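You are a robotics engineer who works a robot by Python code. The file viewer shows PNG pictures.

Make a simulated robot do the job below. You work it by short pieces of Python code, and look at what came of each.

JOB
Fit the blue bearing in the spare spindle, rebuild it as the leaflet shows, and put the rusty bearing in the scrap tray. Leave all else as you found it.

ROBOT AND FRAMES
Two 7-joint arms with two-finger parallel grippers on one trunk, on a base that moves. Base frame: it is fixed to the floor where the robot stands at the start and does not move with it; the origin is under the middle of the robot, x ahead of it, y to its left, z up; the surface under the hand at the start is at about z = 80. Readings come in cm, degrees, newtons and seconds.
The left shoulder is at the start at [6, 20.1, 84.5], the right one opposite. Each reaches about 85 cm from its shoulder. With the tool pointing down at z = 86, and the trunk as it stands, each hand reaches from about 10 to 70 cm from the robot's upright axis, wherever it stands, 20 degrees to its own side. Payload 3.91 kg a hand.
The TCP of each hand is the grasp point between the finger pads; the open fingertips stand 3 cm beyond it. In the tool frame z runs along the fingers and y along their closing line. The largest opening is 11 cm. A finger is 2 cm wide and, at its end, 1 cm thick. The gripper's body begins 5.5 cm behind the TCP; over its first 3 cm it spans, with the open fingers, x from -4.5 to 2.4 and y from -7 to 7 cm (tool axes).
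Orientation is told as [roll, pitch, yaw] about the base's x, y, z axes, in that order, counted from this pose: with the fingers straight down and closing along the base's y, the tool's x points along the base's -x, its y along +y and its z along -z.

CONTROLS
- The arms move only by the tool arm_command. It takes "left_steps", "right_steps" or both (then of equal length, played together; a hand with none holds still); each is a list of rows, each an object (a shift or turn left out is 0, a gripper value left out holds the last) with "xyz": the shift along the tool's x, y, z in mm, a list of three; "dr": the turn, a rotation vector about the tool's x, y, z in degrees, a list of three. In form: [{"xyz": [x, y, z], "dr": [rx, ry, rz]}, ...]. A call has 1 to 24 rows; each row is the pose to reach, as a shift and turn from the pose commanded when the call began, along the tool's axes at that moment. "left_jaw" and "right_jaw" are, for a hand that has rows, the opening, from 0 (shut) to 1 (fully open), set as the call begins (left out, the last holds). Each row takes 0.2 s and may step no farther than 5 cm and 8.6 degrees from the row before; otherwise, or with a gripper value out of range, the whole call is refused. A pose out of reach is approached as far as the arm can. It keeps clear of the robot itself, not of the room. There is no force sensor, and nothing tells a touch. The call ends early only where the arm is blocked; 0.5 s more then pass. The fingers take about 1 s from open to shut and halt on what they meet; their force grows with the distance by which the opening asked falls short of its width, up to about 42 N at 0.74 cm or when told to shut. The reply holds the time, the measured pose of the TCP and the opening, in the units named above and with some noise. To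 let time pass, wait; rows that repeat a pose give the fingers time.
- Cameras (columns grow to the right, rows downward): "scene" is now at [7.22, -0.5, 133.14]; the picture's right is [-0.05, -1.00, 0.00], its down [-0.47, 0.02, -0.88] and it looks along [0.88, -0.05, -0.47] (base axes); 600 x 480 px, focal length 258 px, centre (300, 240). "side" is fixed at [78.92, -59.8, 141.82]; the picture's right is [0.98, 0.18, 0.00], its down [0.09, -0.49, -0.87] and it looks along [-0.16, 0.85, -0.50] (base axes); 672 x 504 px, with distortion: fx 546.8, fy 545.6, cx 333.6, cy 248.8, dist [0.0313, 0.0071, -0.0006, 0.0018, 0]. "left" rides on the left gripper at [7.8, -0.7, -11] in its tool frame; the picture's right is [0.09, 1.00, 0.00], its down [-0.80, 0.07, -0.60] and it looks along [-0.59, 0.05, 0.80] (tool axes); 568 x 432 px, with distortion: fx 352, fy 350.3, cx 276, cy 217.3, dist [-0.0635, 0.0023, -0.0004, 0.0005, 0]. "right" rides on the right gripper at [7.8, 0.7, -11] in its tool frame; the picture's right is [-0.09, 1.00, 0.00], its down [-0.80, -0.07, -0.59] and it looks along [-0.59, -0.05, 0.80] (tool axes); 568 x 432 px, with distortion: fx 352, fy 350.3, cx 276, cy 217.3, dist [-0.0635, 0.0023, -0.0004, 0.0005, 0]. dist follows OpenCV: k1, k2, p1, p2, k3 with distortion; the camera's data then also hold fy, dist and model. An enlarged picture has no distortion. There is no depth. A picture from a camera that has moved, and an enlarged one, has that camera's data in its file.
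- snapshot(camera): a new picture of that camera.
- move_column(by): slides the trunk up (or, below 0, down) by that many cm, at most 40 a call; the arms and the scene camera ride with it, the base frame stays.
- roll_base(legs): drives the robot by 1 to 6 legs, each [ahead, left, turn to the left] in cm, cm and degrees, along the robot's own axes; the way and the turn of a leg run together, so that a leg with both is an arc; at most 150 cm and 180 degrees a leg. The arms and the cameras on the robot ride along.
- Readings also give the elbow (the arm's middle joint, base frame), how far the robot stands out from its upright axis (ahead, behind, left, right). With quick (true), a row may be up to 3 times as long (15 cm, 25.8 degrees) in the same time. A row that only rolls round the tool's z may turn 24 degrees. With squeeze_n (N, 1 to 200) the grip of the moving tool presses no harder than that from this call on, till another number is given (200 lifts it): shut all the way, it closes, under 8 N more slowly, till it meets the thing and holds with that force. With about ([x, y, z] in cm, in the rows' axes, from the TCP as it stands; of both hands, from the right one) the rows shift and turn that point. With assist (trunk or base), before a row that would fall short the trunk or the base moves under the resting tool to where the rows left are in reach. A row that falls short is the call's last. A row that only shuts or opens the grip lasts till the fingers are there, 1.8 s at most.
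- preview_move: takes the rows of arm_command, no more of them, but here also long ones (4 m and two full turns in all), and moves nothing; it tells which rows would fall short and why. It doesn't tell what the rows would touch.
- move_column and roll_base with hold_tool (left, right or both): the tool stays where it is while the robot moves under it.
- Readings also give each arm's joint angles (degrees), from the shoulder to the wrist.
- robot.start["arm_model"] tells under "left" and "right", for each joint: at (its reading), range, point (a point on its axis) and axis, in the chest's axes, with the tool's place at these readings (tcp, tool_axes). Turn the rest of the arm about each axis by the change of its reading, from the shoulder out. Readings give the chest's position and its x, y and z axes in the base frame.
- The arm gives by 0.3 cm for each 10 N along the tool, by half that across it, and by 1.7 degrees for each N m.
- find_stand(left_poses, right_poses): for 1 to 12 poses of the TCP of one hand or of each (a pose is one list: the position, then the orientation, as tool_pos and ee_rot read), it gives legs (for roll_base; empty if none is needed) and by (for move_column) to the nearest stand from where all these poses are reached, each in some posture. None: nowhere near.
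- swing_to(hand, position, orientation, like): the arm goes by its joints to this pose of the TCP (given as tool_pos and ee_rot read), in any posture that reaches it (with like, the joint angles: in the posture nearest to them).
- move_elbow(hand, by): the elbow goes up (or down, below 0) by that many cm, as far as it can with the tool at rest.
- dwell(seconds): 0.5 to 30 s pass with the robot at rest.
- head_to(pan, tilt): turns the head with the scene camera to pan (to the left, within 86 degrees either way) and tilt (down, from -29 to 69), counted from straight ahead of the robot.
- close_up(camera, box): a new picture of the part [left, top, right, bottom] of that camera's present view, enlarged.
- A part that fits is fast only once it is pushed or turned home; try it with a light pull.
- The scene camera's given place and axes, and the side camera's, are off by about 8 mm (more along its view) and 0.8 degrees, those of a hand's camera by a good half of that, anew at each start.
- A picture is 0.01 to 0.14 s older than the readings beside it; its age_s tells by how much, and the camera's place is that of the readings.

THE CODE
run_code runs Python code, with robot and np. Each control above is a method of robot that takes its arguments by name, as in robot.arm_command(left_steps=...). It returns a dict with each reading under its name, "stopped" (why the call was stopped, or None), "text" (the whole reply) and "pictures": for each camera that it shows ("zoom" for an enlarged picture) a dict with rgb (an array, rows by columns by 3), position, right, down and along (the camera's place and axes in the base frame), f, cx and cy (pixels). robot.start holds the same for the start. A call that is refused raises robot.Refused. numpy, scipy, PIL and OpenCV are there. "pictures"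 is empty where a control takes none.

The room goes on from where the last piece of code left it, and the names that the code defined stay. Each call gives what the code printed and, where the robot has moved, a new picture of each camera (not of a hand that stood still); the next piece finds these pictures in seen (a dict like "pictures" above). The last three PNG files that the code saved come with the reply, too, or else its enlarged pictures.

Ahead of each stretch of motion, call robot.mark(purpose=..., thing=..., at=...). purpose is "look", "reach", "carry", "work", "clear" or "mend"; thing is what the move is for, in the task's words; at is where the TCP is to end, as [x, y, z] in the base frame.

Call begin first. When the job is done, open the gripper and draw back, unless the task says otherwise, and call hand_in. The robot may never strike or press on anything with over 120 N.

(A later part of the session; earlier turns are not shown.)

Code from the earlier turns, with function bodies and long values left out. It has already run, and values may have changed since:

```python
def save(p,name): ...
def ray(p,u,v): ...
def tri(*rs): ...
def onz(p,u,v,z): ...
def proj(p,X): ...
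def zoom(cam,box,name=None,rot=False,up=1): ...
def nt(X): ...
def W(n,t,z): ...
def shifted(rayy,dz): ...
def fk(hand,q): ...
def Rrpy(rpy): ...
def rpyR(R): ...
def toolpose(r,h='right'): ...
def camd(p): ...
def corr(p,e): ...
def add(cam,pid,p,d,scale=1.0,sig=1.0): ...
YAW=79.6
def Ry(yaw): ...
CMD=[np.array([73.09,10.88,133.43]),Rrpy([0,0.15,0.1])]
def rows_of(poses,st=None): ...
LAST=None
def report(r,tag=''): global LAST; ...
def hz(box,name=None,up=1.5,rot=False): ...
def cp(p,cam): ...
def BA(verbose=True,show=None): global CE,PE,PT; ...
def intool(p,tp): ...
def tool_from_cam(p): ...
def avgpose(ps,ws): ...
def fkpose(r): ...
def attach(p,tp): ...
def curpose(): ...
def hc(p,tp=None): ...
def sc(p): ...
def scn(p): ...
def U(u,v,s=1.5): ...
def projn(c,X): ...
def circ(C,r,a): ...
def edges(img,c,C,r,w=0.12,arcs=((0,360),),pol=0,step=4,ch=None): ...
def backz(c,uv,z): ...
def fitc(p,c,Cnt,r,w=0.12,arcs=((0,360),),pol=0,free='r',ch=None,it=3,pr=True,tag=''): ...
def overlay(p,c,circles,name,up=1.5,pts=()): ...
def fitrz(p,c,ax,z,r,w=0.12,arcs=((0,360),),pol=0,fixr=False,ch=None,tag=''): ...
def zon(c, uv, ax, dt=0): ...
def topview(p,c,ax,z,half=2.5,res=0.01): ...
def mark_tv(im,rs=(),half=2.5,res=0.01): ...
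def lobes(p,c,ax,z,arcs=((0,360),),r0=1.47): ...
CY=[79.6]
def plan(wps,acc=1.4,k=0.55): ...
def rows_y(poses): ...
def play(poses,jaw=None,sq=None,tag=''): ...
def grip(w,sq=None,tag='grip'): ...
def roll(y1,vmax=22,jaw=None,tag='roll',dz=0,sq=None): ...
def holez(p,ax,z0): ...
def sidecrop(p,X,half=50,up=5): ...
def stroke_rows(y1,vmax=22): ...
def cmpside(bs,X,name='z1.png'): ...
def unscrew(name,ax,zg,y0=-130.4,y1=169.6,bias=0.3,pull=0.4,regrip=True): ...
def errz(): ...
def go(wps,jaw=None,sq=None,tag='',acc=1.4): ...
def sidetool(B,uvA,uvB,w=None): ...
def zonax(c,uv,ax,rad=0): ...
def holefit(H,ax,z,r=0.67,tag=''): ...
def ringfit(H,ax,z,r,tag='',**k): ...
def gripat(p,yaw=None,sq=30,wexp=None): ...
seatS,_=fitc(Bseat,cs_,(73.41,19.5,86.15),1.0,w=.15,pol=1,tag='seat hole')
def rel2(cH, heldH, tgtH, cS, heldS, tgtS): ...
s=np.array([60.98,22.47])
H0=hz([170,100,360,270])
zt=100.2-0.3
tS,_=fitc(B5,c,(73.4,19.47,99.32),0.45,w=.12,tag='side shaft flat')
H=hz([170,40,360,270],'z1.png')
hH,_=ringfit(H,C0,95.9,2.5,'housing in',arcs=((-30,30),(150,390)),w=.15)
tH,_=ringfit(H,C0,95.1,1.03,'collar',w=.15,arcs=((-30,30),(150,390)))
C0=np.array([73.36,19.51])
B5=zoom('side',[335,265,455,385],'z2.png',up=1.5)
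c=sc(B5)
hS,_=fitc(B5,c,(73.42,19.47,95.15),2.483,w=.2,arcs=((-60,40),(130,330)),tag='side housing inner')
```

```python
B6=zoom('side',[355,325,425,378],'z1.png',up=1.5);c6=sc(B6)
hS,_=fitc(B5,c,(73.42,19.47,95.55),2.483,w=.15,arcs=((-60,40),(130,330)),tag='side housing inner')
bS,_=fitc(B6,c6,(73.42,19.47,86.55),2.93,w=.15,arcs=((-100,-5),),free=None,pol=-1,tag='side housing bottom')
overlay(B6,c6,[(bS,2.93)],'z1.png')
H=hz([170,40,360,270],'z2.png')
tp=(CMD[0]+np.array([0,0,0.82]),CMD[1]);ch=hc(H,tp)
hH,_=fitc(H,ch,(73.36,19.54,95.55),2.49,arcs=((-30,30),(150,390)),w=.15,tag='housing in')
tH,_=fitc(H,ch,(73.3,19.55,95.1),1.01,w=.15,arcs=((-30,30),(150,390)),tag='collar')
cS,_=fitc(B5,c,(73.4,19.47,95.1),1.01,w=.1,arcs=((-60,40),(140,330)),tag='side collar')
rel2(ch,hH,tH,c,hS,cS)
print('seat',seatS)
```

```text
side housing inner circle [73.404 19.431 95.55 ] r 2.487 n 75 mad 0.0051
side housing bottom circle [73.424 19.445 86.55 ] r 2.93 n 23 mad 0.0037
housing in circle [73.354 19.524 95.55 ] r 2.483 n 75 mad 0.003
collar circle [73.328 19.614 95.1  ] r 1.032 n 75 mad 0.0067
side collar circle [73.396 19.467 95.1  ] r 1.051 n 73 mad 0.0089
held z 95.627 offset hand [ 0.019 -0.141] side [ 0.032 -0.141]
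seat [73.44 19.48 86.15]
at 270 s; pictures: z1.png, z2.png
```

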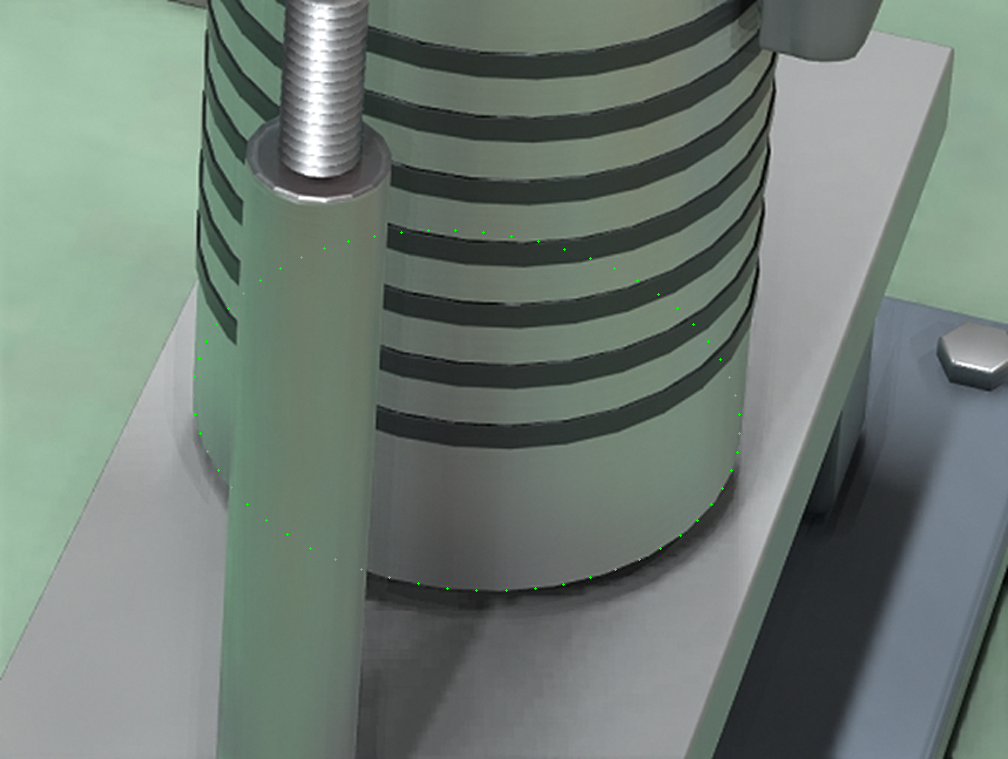

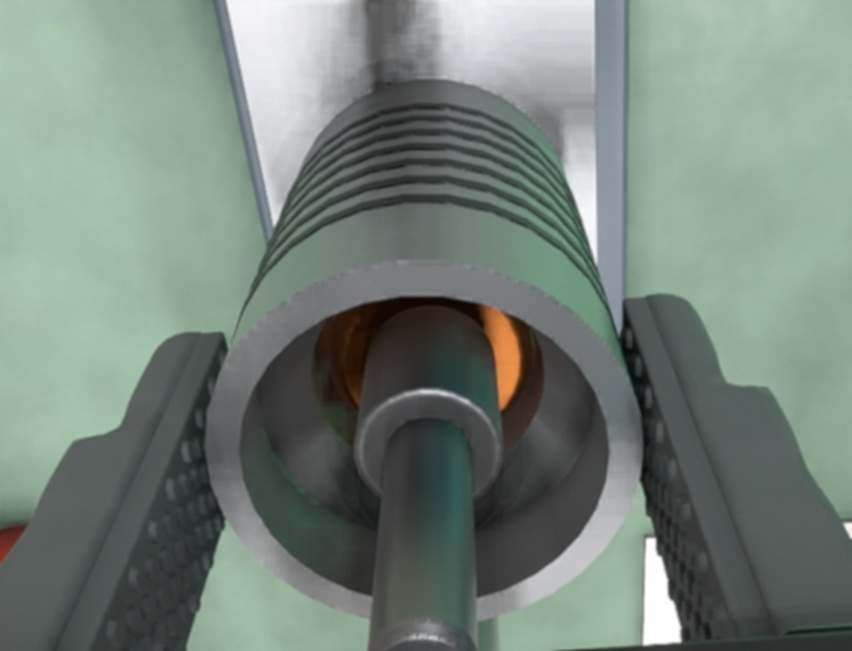

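```python
robot.mark(purpose='mend',thing='ribbed housing',at=list(W(73.37,19.62,95.4)))
C1=np.array([73.37,19.62])
play([(W(*C0,95.7),YAW),(W(*(C0+C1)/2,95.92),YAW),(W(*C1,95.92),YAW),(W(*C1,95.8),YAW),(W(*C1,95.6),YAW),(W(*C1,95.4),YAW),(W(*C1,95.25),YAW)],tag='slide')
B5=zoom('side',[335,265,455,385],'z2.png',up=1.5);c=sc(B5)
hS,_=fitc(B5,c,(73.42,19.47,95.15),2.483,w=.2,arcs=((-60,40),(130,330)),tag='side housing inner')
```

```text
slide[7] t=271.6 stop=None cmd_nt=[73.37 19.62 95.25] err_nt=[ 0.05 -0.01  0.29] erot=[0.1 0.2 0. ] yaw=79.6 w=5.87 q=[16.8, 32.4, 23.3, 107.8, -42.6, 52.1, -46.2] chest=[31.91, 27.28, 110.39]
side housing inner circle [73.419 19.543 95.15 ] r 2.482 n 75 mad 0.0036
at 272 s; pictures: scene, right, side, z2.png
```

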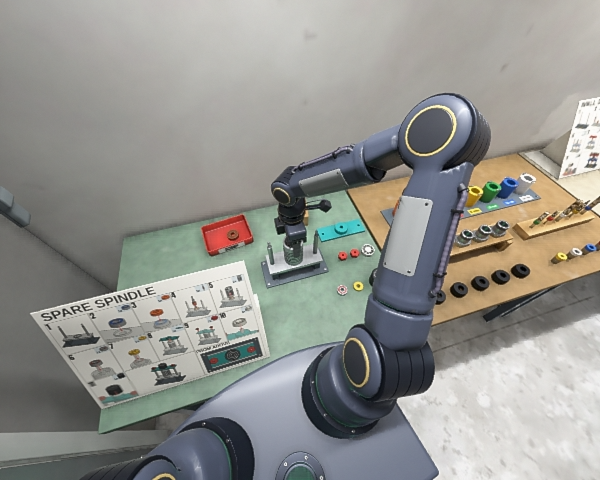

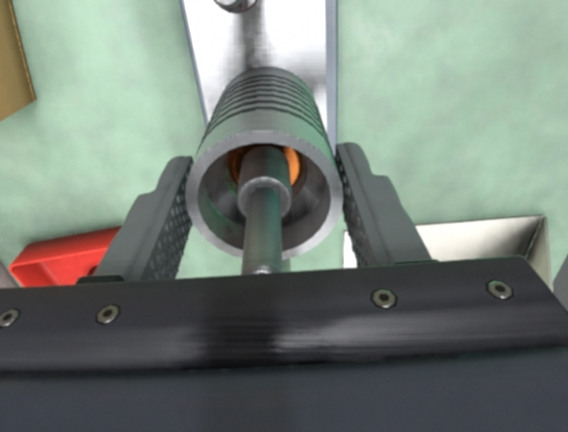

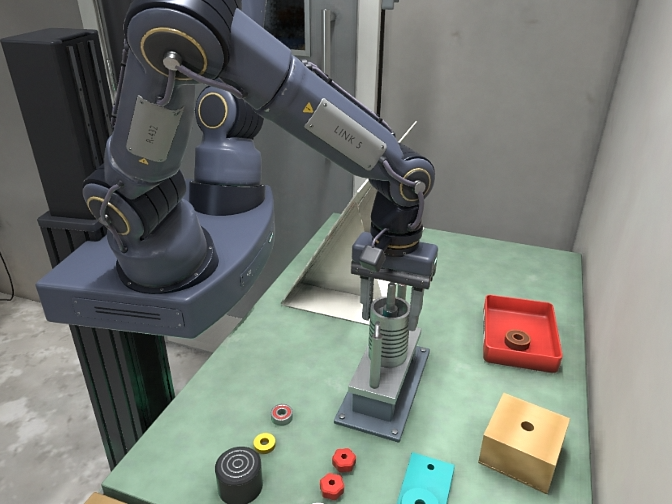

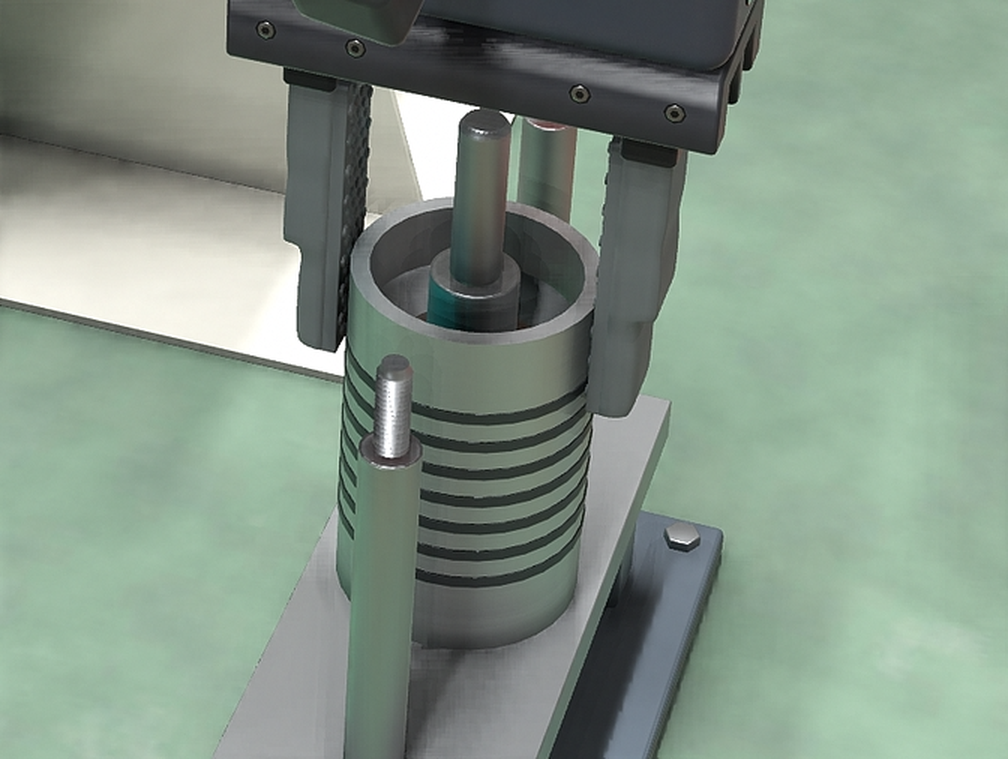

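```python
robot.mark(purpose='clear',thing='ribbed housing',at=list(W(*C1,104)))
grip(7.0,tag='open')
s=np.array([61.01,7.48]);zg=83.28
robot.mark(purpose='reach',thing='red bearing',at=list(W(*s,zg)))
go([(W(*C1,105),YAW,3.0,2.2),(W(*s,104),YAW,4.5,7),(W(*s,zg+1),YAW,3.8,0),(W(*s,zg),YAW,0.7)],tag='at red')
H=hz([180,90,350,240],'z1.png');a,_=ringfit(H,s,81.1,1.3,'red seal',pol=-1,ch=[1,-1,0],w=.2)
B5=zoom('side',[345,265,447,345],'z2.png',up=1.5);c=sc(B5)
hS,_=fitc(B5,c,(73.42,19.47,95.15),2.483,w=.15,arcs=((-60,40),(130,330)),tag='side housing inner')
SHT,_=fitc(B5,c,(73.4,19.47,99.32),0.45,w=.1,tag='side shaft flat')
```

```text
open[1] t=272.4 stop=None cmd_nt=[73.37 19.62 95.25] err_nt=[ 0.05 -0.26  0.23] erot=[0.1 0.2 0. ] yaw=79.6 w=6.98 q=[16.9, 32.6, 23.2, 107.8, -42.8, 51.8, -46.2] chest=[31.9, 27.28, 110.38]
at red[16] t=276.1 stop=None cmd_nt=[61.01  7.48 83.28] err_nt=[-0.09 -0.19  0.01] erot=[-0.1 -0.1  0.1] yaw=79.7 w=6.98 q=[26.9, 34.3, -1.4, 132.0, -77.3, 17.2, -32.2] chest=[31.87, 27.26, 110.41]
red seal circle [61.051  7.608 81.1  ] r 1.298 n 90 mad 0.0034
side housing inner circle [73.41  19.529 95.15 ] r 2.482 n 75 mad 0.003
side shaft flat circle [73.388 19.467 99.32 ] r 0.448 n 90 mad 0.0087
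at 276 s; pictures: scene, right, side, z1.png, z2.png
```

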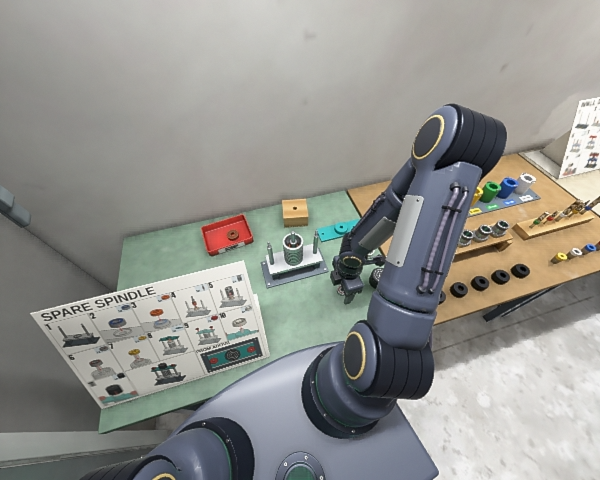

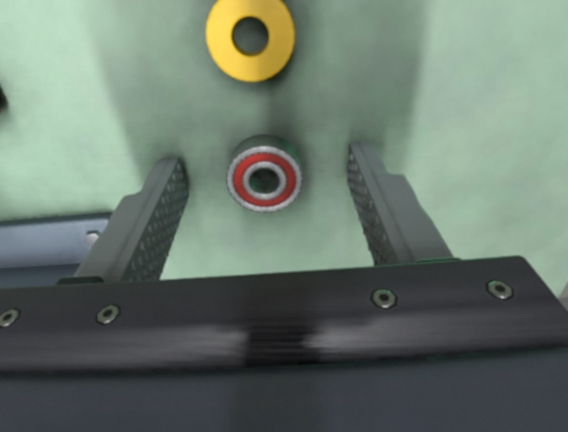

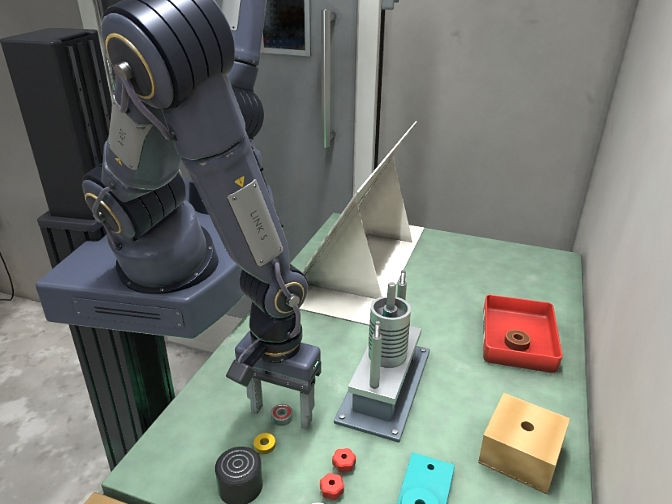

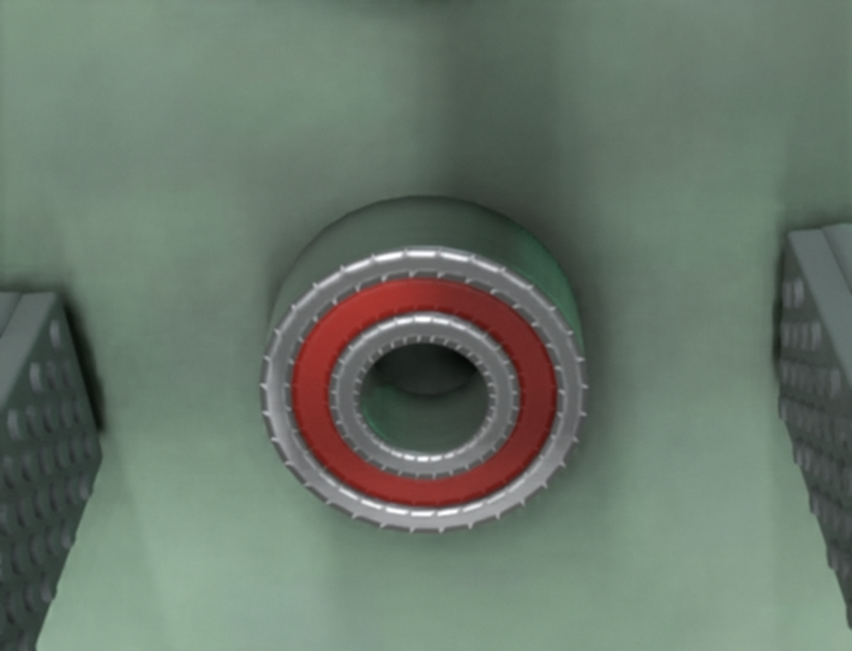

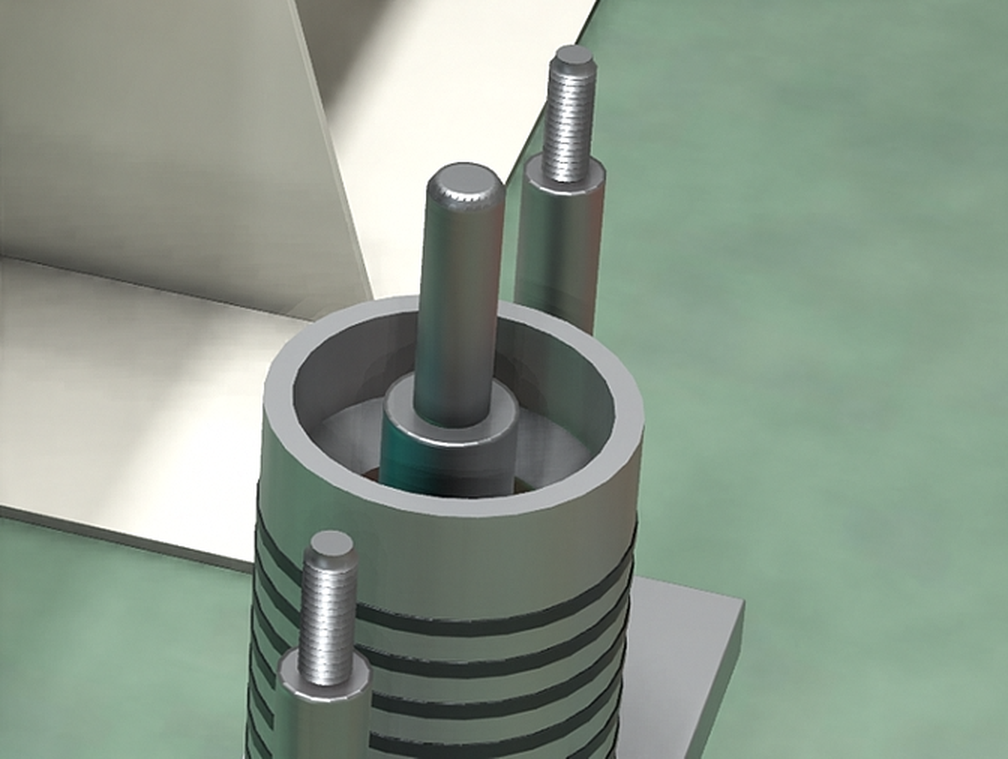

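```python
HSG=hS.copy()
s=np.array([61.04,7.57])
gripat(W(*s,zg+0.03),sq=28,wexp=3.15)
assert 2.9<LAST['right_grip_width']<3.3
H0=hz([180,90,350,240]);a,_=ringfit(H0,s,81.13,1.3,'red held',pol=-1,ch=[1,-1,0],w=.2)
C0=np.array([73.45,19.55]);zh=103.4
robot.mark(purpose='carry',thing='red bearing',at=list(W(*C0,98.4)))
go([(W(*s,104),YAW,4.5,7),(W(*C0,105.5),YAW,4.0,1.5),(W(*C0,zh),YAW,0.8)],tag='over shaft')
H=hz([190,50,340,225],'z1.png');ch=hc(H)
B5=zoom('side',[345,250,447,335],'z2.png',up=1.5);c=sc(B5)
rH,_=ringfit(H,C0,zh-2.18,1.3,'red held',pol=-1,ch=[1,-1,0],w=.2)
hH,_=fitc(H,ch,(73.47,19.6,95.15),2.49,arcs=((-10,20),(160,350)),w=.2,free=None,tag='housing in')
rS,_=fitc(B5,c,(73.42,19.5,zh-2.18),1.3,pol=-1,ch=[1,-1,0],w=.25,tag='side red')
overlay(H,ch,[(rH,1.3),(hH,2.49)],'z1.png')
d,z=rel2(ch,rH,hH,c,rS,HSG);print('to shaft top',d+HSG[:2]-SHT[:2])
```

```text
grip[4] t=278.8 stop=None cmd_nt=[61.04  7.57 83.31] err_nt=[ 0.05 -0.16 -0.02] erot=[-0.1 -0.   0.1] yaw=79.7 w=3.08 q=[26.9, 34.4, -1.1, 131.7, -76.5, 17.6, -32.7] chest=[31.87, 27.26, 110.41]
red held circle [61.047  7.528 81.13 ] r 1.294 n 90 mad 0.0034
over shaft[13] t=281.8 stop=None cmd_nt=[ 73.45  19.55 103.4 ] err_nt=[-0.09 -0.15  0.05] erot=[-0.2 -0.   0.1] yaw=79.7 w=3.08 q=[18.5, 24.2, 30.3, 103.8, -35.9, 63.9, -50.7] chest=[31.89, 27.28, 110.41]
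red held circle [ 73.453  19.497 101.22 ] r 1.293 n 90 mad 0.0046
housing in circle [73.533 19.708 95.15 ] r 2.49 n 56 mad 0.0042
side red circle [ 73.302  19.422 101.22 ] r 1.252 n 90 mad 0.0108
held z 101.325 offset hand [-0.088 -0.27 ] side [-0.069 -0.27 ]
to shaft top [-0.058 -0.208]
at 282 s; pictures: scene, right, side, z2.png, z1.png
```

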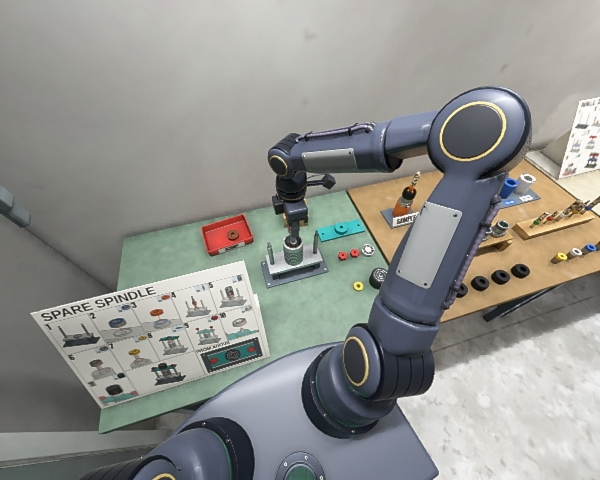

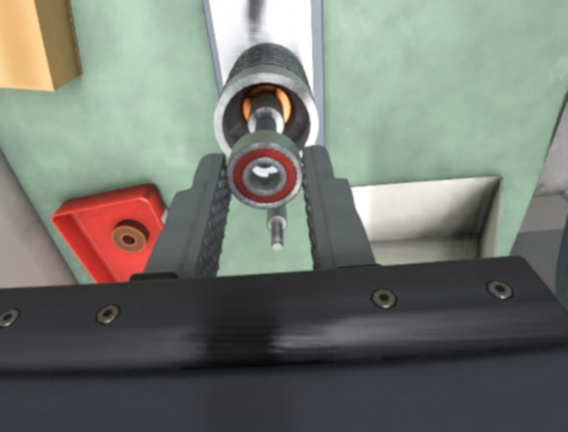

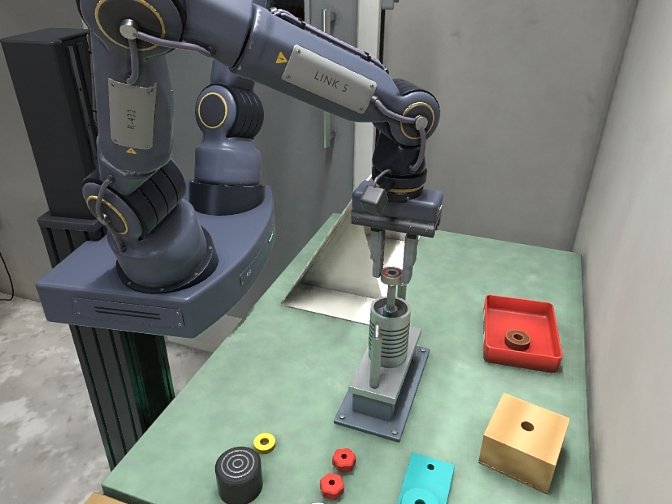

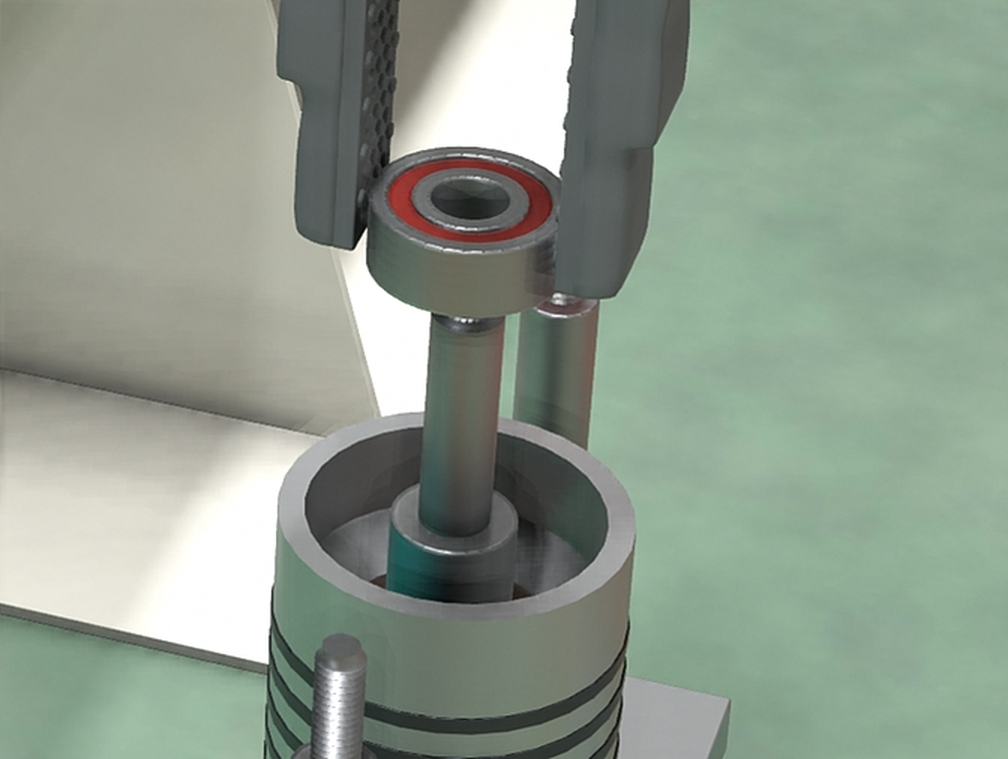

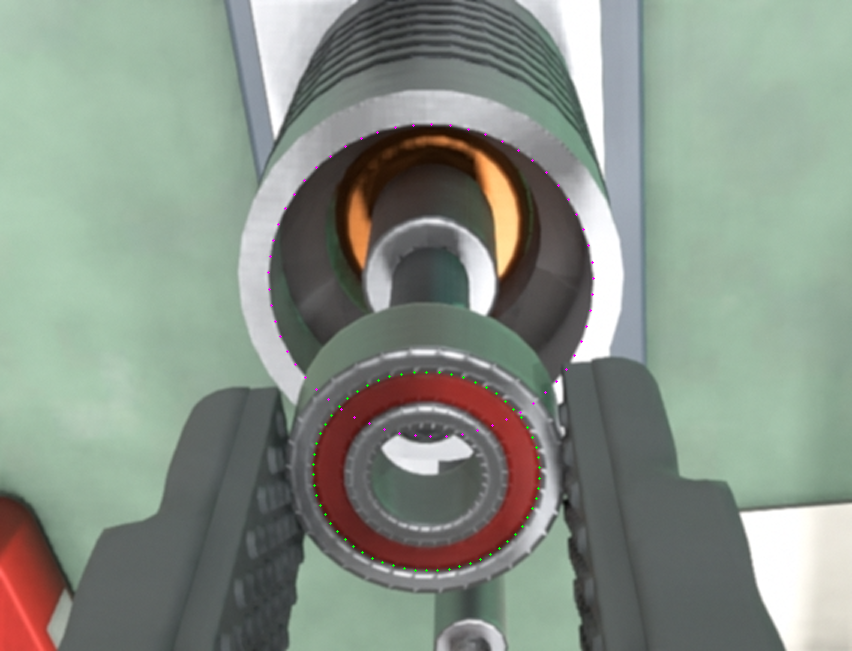

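```python
C0=np.array([73.48,19.69])
go([(W(*C0,103.15),YAW,0.2),(W(*C0,101.9),YAW,0.3)],tag='enter')
B5=zoom('side',[345,250,447,335],'z1.png',up=1.5)
if errz()<0.3:
    go([(W(*C0,98.9),YAW,0.7),(W(*C0,98.1),YAW,0.3)],tag='home')
B6=zoom('side',[345,265,447,345],'z2.png',up=1.5);c=sc(B6)
fitc(B6,c,(73.42,19.5,96.27),1.3,pol=-1,ch=[1,-1,0],w=.2,tag='side red',arcs=((-80,30),(130,280)))
fitc(B6,c,(73.4,19.47,99.32),0.45,w=.15,tag='side shaft flat')
```

```text
enter[6] t=283.5 stop=None cmd_nt=[ 73.48  19.69 101.9 ] err_nt=[ 0.09 -0.19  0.06] erot=[-0.2  0.   0. ] yaw=79.6 w=3.08 q=[18.4, 25.9, 29.5, 104.5, -37.3, 61.8, -49.7] chest=[31.89, 27.28, 110.41]
home[8] t=285.4 stop=None cmd_nt=[73.48 19.69 98.1 ] err_nt=[0.03 0.02 0.38] erot=[-0.2 -0.1  0. ] yaw=79.6 w=3.08 q=[17.8, 29.7, 27.0, 106.5, -41.0, 56.7, -46.9] chest=[31.73, 27.3, 110.36]
side red circle [73.387 19.643 96.27 ] r 1.277 n 65 mad 0.0068
side shaft flat circle [73.388 19.574 99.32 ] r 0.465 n 90 mad 0.0074
at 285 s; pictures: scene, right, side, z1.png, z2.png
```

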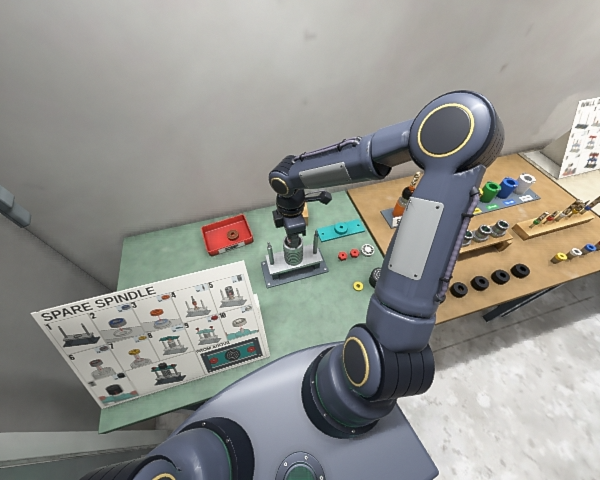

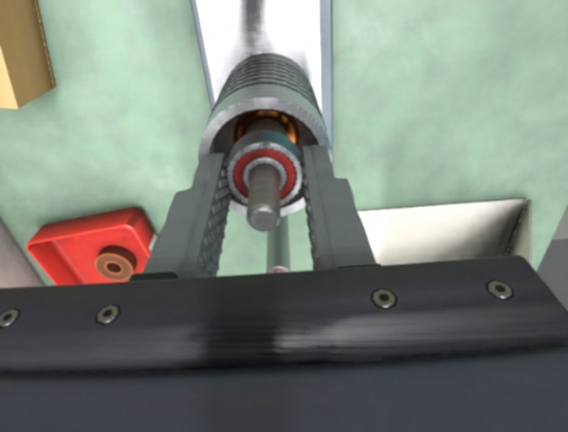

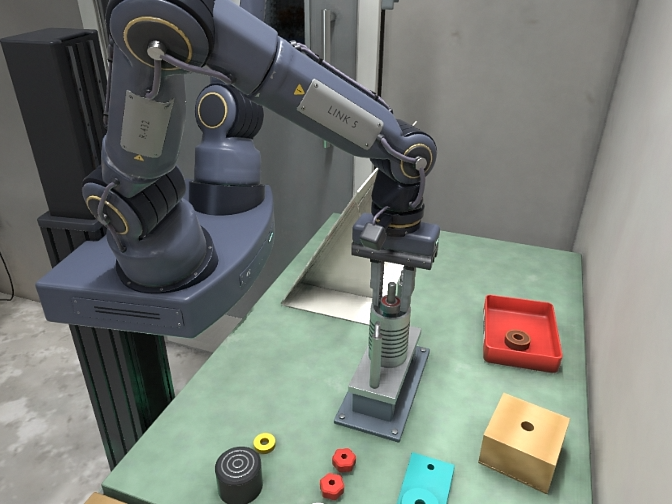

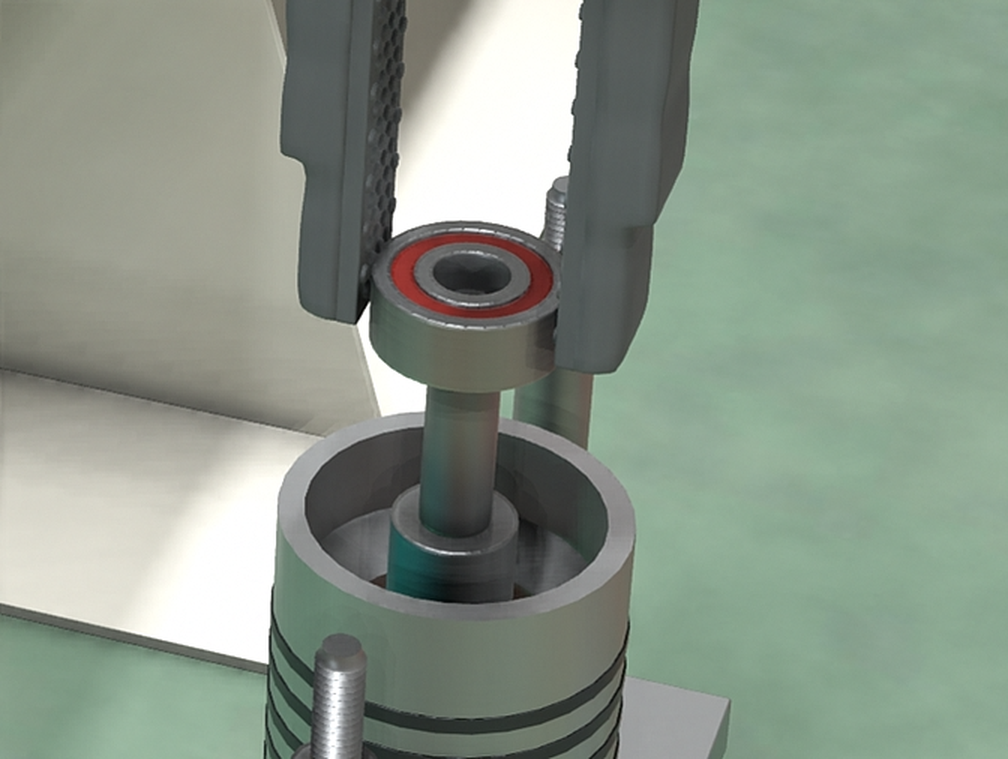

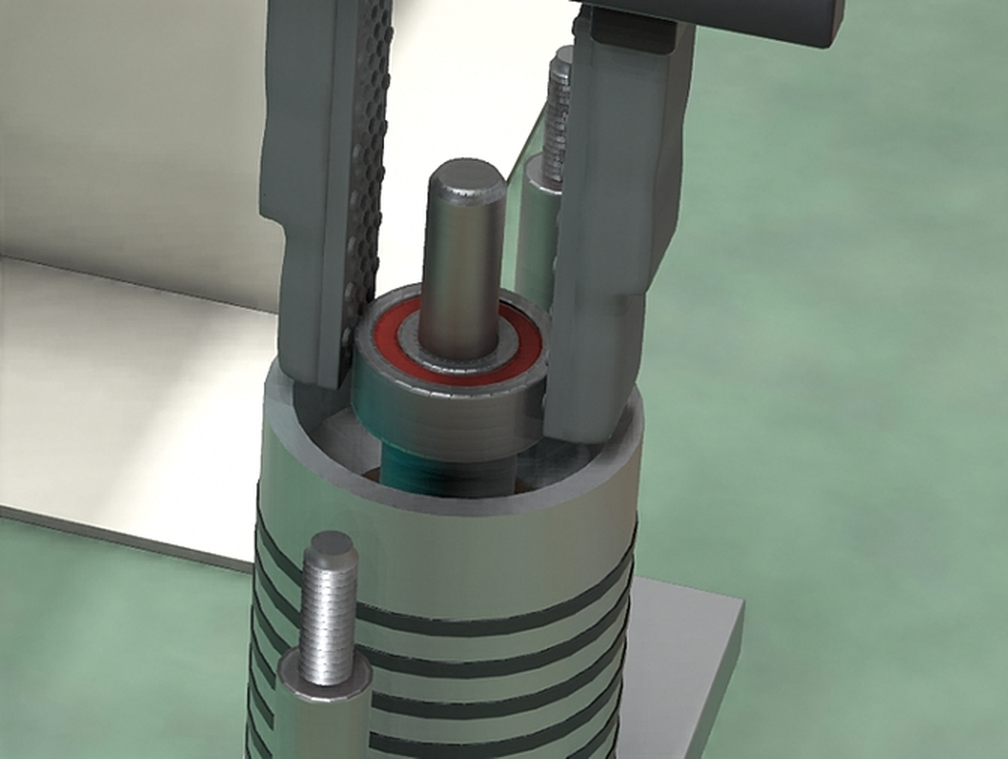

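```python
def release(p,w,tag='open'):
    r=play([(np.array(p),CY[0])]*3,jaw=w,tag=tag)
    if r['right_grip_width']<w-0.25: r=grip(w,tag='open wait')
    return r
C0=np.array([73.48,19.61])
robot.mark(purpose='clear',thing='red bearing',at=list(W(*C0,104)))
release(W(*C0,98.45),4.5)
s=np.array([61.03,2.08]);zg=83.06
robot.mark(purpose='reach',thing='yellow spacer',at=list(W(*s,zg)))
go([(W(*C0,105),YAW,3.0,2.2),(W(*s,104),YAW,4.5,8),(W(*s,zg+1),YAW,3.8,0),(W(*s,zg),YAW,0.7)],tag='at yellow')
H=hz([180,90,350,240],'z1.png');a,_=ringfit(H,s,80.72,1.52,'yellow',pol=-1,ch=[1,0.6,-1],arcs=((-30,210),),w=.2)
Bred=B5=zoom('side',[345,265,447,345],'z2.png',up=1.5);c=sc(B5)
fitc(B5,c,(73.42,19.5,96.27),1.3,pol=-1,ch=[1,-1,0],w=.2,tag='side red',arcs=((-80,30),(130,280)))
SHT,_=fitc(B5,c,(73.4,19.47,99.32),0.45,w=.1,tag='side shaft flat')
```

```text
open[3] t=286.1 stop=None cmd_nt=[73.48 19.61 98.45] err_nt=[ 0.1   0.05 -0.01] erot=[ 0.3 -0.  -0.1] yaw=79.5 w=4.47 q=[18.3, 29.6, 27.2, 106.5, -40.6, 56.4, -47.5] chest=[31.88, 27.11, 110.39]
at yellow[16] t=289.6 stop=None cmd_nt=[61.03  2.08 83.06] err_nt=[ 0.01 -0.21  0.22] erot=[0.  0.2 0. ] yaw=79.6 w=4.47 q=[37.0, 31.6, -1.1, 128.1, -63.7, 17.0, -56.4] chest=[31.83, 27.16, 110.29]
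yellow circle [60.868  2.06  80.72 ] r 1.471 n 60 mad 0.0028
side red circle [73.412 19.549 96.27 ] r 1.28 n 65 mad 0.0047
side shaft flat circle [73.401 19.488 99.32 ] r 0.446 n 90 mad 0.0092
at 290 s; pictures: scene, right, side, z1.png, z2.png
```

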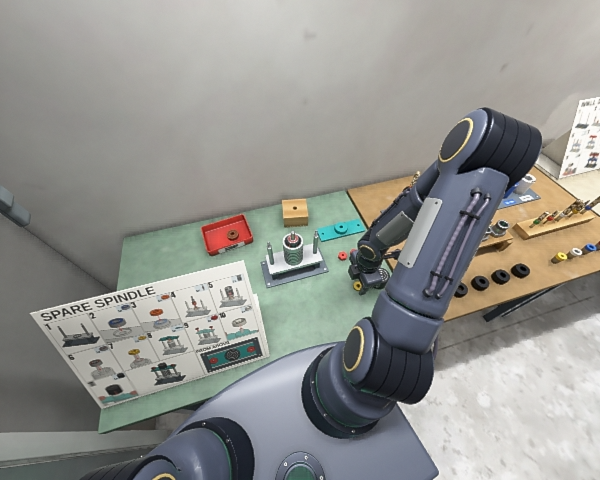

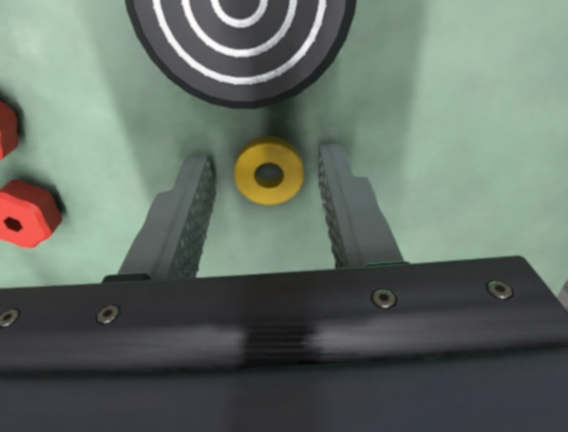

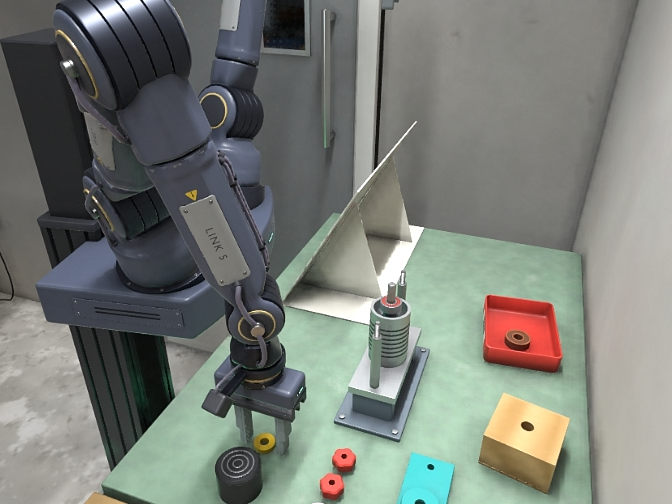

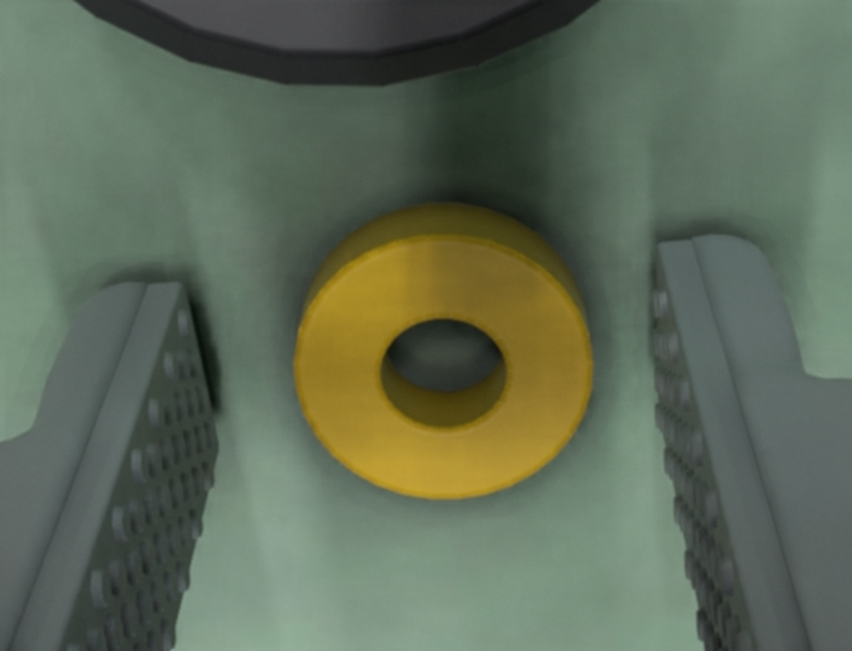

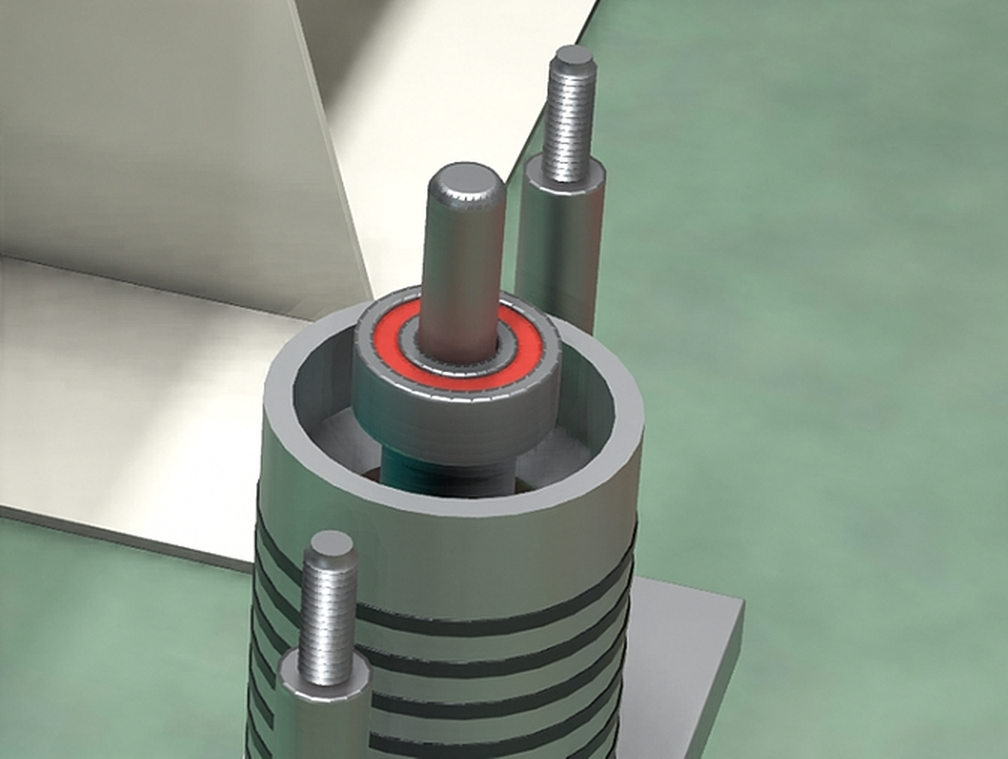

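```python
s=np.array([60.89,2.10]);zg=82.95
gripat(W(*s,zg),sq=20,wexp=2.95)
assert 2.7<LAST['right_grip_width']<3.1
H0=hz([180,90,350,240]);a,_=ringfit(H0,s,zg-2.33,0.65,'yellow hole',pol=1,w=.15)
C0=np.array([73.48,19.66]);zh=103.2
robot.mark(purpose='carry',thing='yellow spacer',at=list(W(*C0,99.4)))
go([(W(*s,104),YAW,4.5,8),(W(*C0,105.3),YAW,4.0,1.5),(W(*C0,zh),YAW,0.8)],tag='over shaft')
H=hz([190,50,340,225],'z1.png');ch=hc(H)
B5=zoom('side',[345,250,447,335],'z2.png',up=1.5);c=sc(B5)
rH,rr=ringfit(H,C0,zh-2.33,0.65,'yellow hole',pol=0,w=.15)
hH,_=fitc(H,ch,(73.5,19.68,95.15),2.49,arcs=((-10,20),(160,350)),w=.2,free=None,tag='housing in')
rS,r2=fitc(B5,c,(73.42,19.5,zh-2.33),0.65,pol=1,w=.2,tag='side yellow hole')
overlay(H,ch,[(rH,rr),(hH,2.49)],'z1.png');overlay(B5,c,[(rS,r2)],'z2.png')
d,z=rel2(ch,rH,hH,c,rS,HSG);print('to shaft top',d+HSG[:2]-SHT[:2])
```

```text
grip[4] t=292.0 stop=None cmd_nt=[60.89  2.1  82.95] err_nt=[-0.16 -0.26  0.19] erot=[0.  0.2 0. ] yaw=79.6 w=2.91 q=[36.4, 31.8, -2.0, 128.5, -64.7, 16.3, -55.3] chest=[31.82, 27.16, 110.29]
yellow hole circle [60.895  2.09  80.62 ] r 0.628 n 90 mad 0.0035
over shaft[14] t=295.2 stop=None cmd_nt=[ 73.48  19.66 103.2 ] err_nt=[-0.04 -0.16  0.04] erot=[-0.1  0.3 -0. ] yaw=79.6 w=2.9 q=[18.4, 24.8, 30.2, 103.7, -36.2, 63.7, -50.5] chest=[31.85, 27.2, 110.29]
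yellow hole circle [ 73.476  19.634 100.87 ] r 0.626 n 90 mad 0.0042
housing in circle [73.608 19.691 95.15 ] r 2.49 n 56 mad 0.0071
side yellow hole circle [ 73.345  19.292 100.87 ] r 0.599 n 90 mad 0.0096
held z 100.687 offset hand [-0.118  0.046] side [-0.132  0.046]
to shaft top [-0.116  0.087]
at 295 s; pictures: scene, right, side, z1.png, z2.png
```

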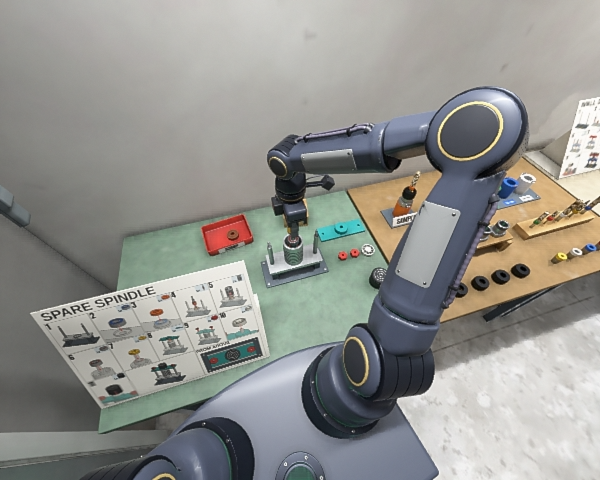

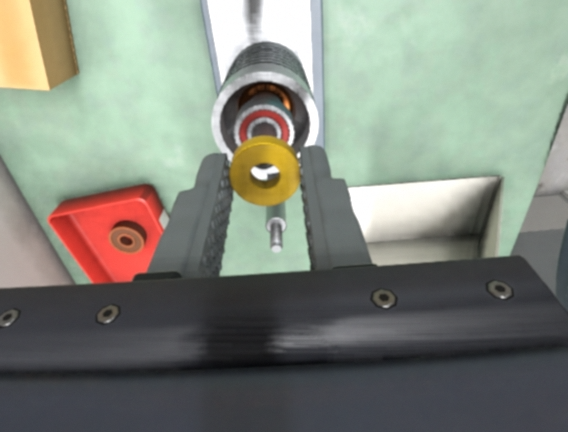

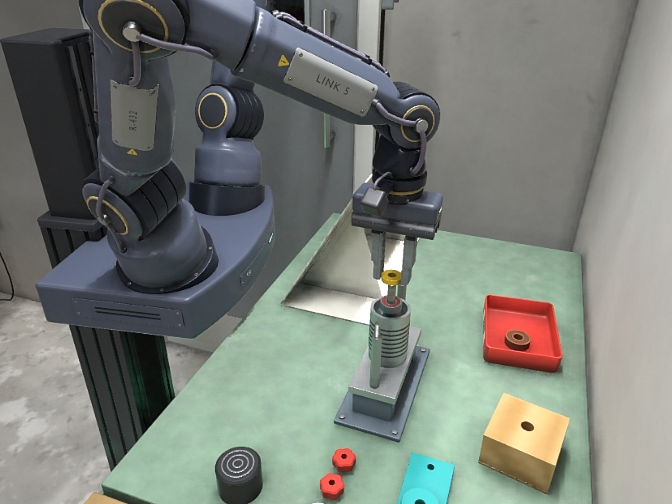

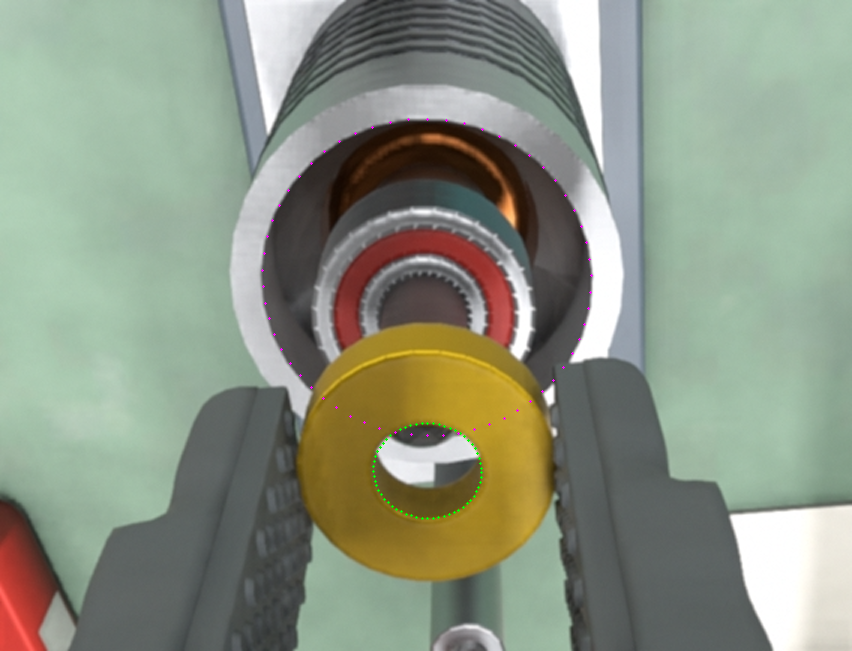

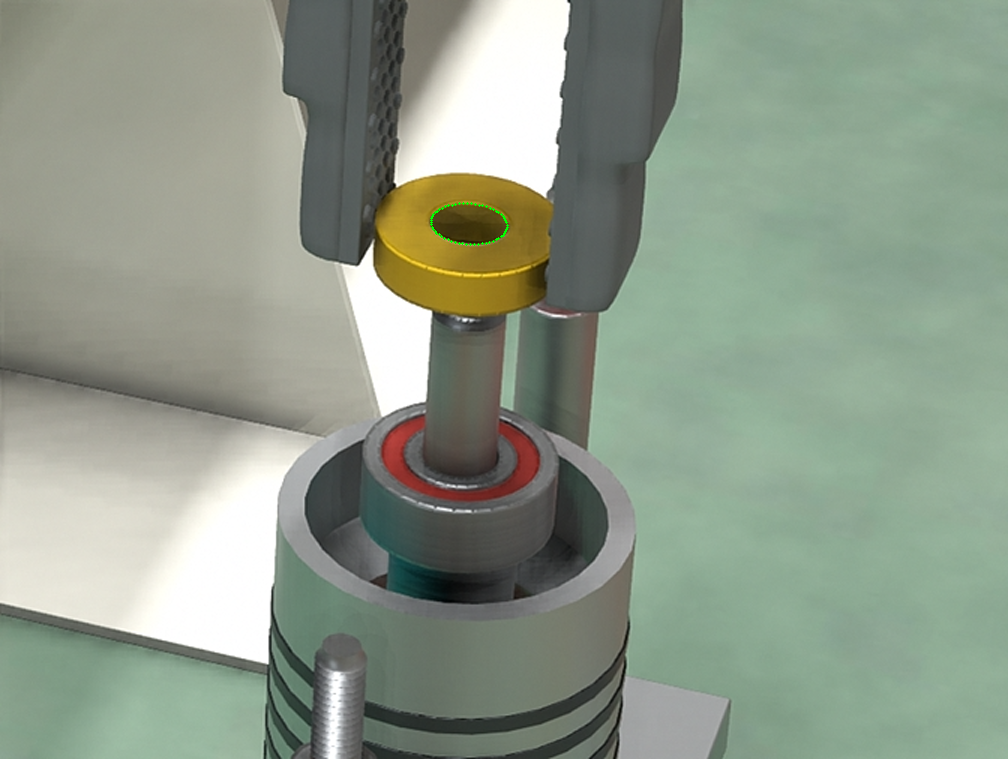

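```python
C0=np.array([73.55,19.59])
go([(W(*C0,103.0),YAW,0.2),(W(*C0,101.95),YAW,0.3)],tag='enter')
B5=zoom('side',[345,250,447,335],'z1.png',up=1.5)
a,_=fitc(B5,sc(B5),(73.42,19.48,100.69-1.25),1.5,pol=-1,ch=[1,0.6,-1],arcs=((-100,-20),(60,250)),w=.2,tag='side yellow')
if errz()<0.3 and abs(a[1]-19.48)<0.3:
    go([(W(*C0,100.0),YAW,0.7),(W(*C0,99.42),YAW,0.3)],tag='home')
B6=zoom('side',[345,265,447,345],'z2.png',up=1.5);c=sc(B6)
a,_=fitc(B6,c,(73.42,19.48,97.05),1.5,pol=-1,ch=[1,0.6,-1],arcs=((-100,-20),(120,250)),w=.2,tag='side yellow')
```

```text
enter[5] t=296.5 stop=None cmd_nt=[ 73.55  19.59 101.95] err_nt=[ 0.21 -0.1  -0.14] erot=[-0.1  0.3 -0. ] yaw=79.6 w=2.9 q=[18.3, 26.2, 29.4, 104.1, -37.3, 62.1, -49.9] chest=[31.85, 27.2, 110.29]
side yellow circle [73.539 19.702 99.44 ] r 1.506 n 68 mad 0.0039
home[5] t=297.8 stop=None cmd_nt=[73.55 19.59 99.42] err_nt=[-0.03 -0.08  0.27] erot=[ 0.   0.3 -0. ] yaw=79.6 w=2.9 q=[19.7, 28.7, 29.7, 106.0, -40.4, 58.7, -47.6] chest=[31.85, 27.2, 110.33]
side yellow circle [73.389 19.574 97.05 ] r 1.496 n 52 mad 0.0048
at 298 s; pictures: scene, right, side, z1.png, z2.png
```

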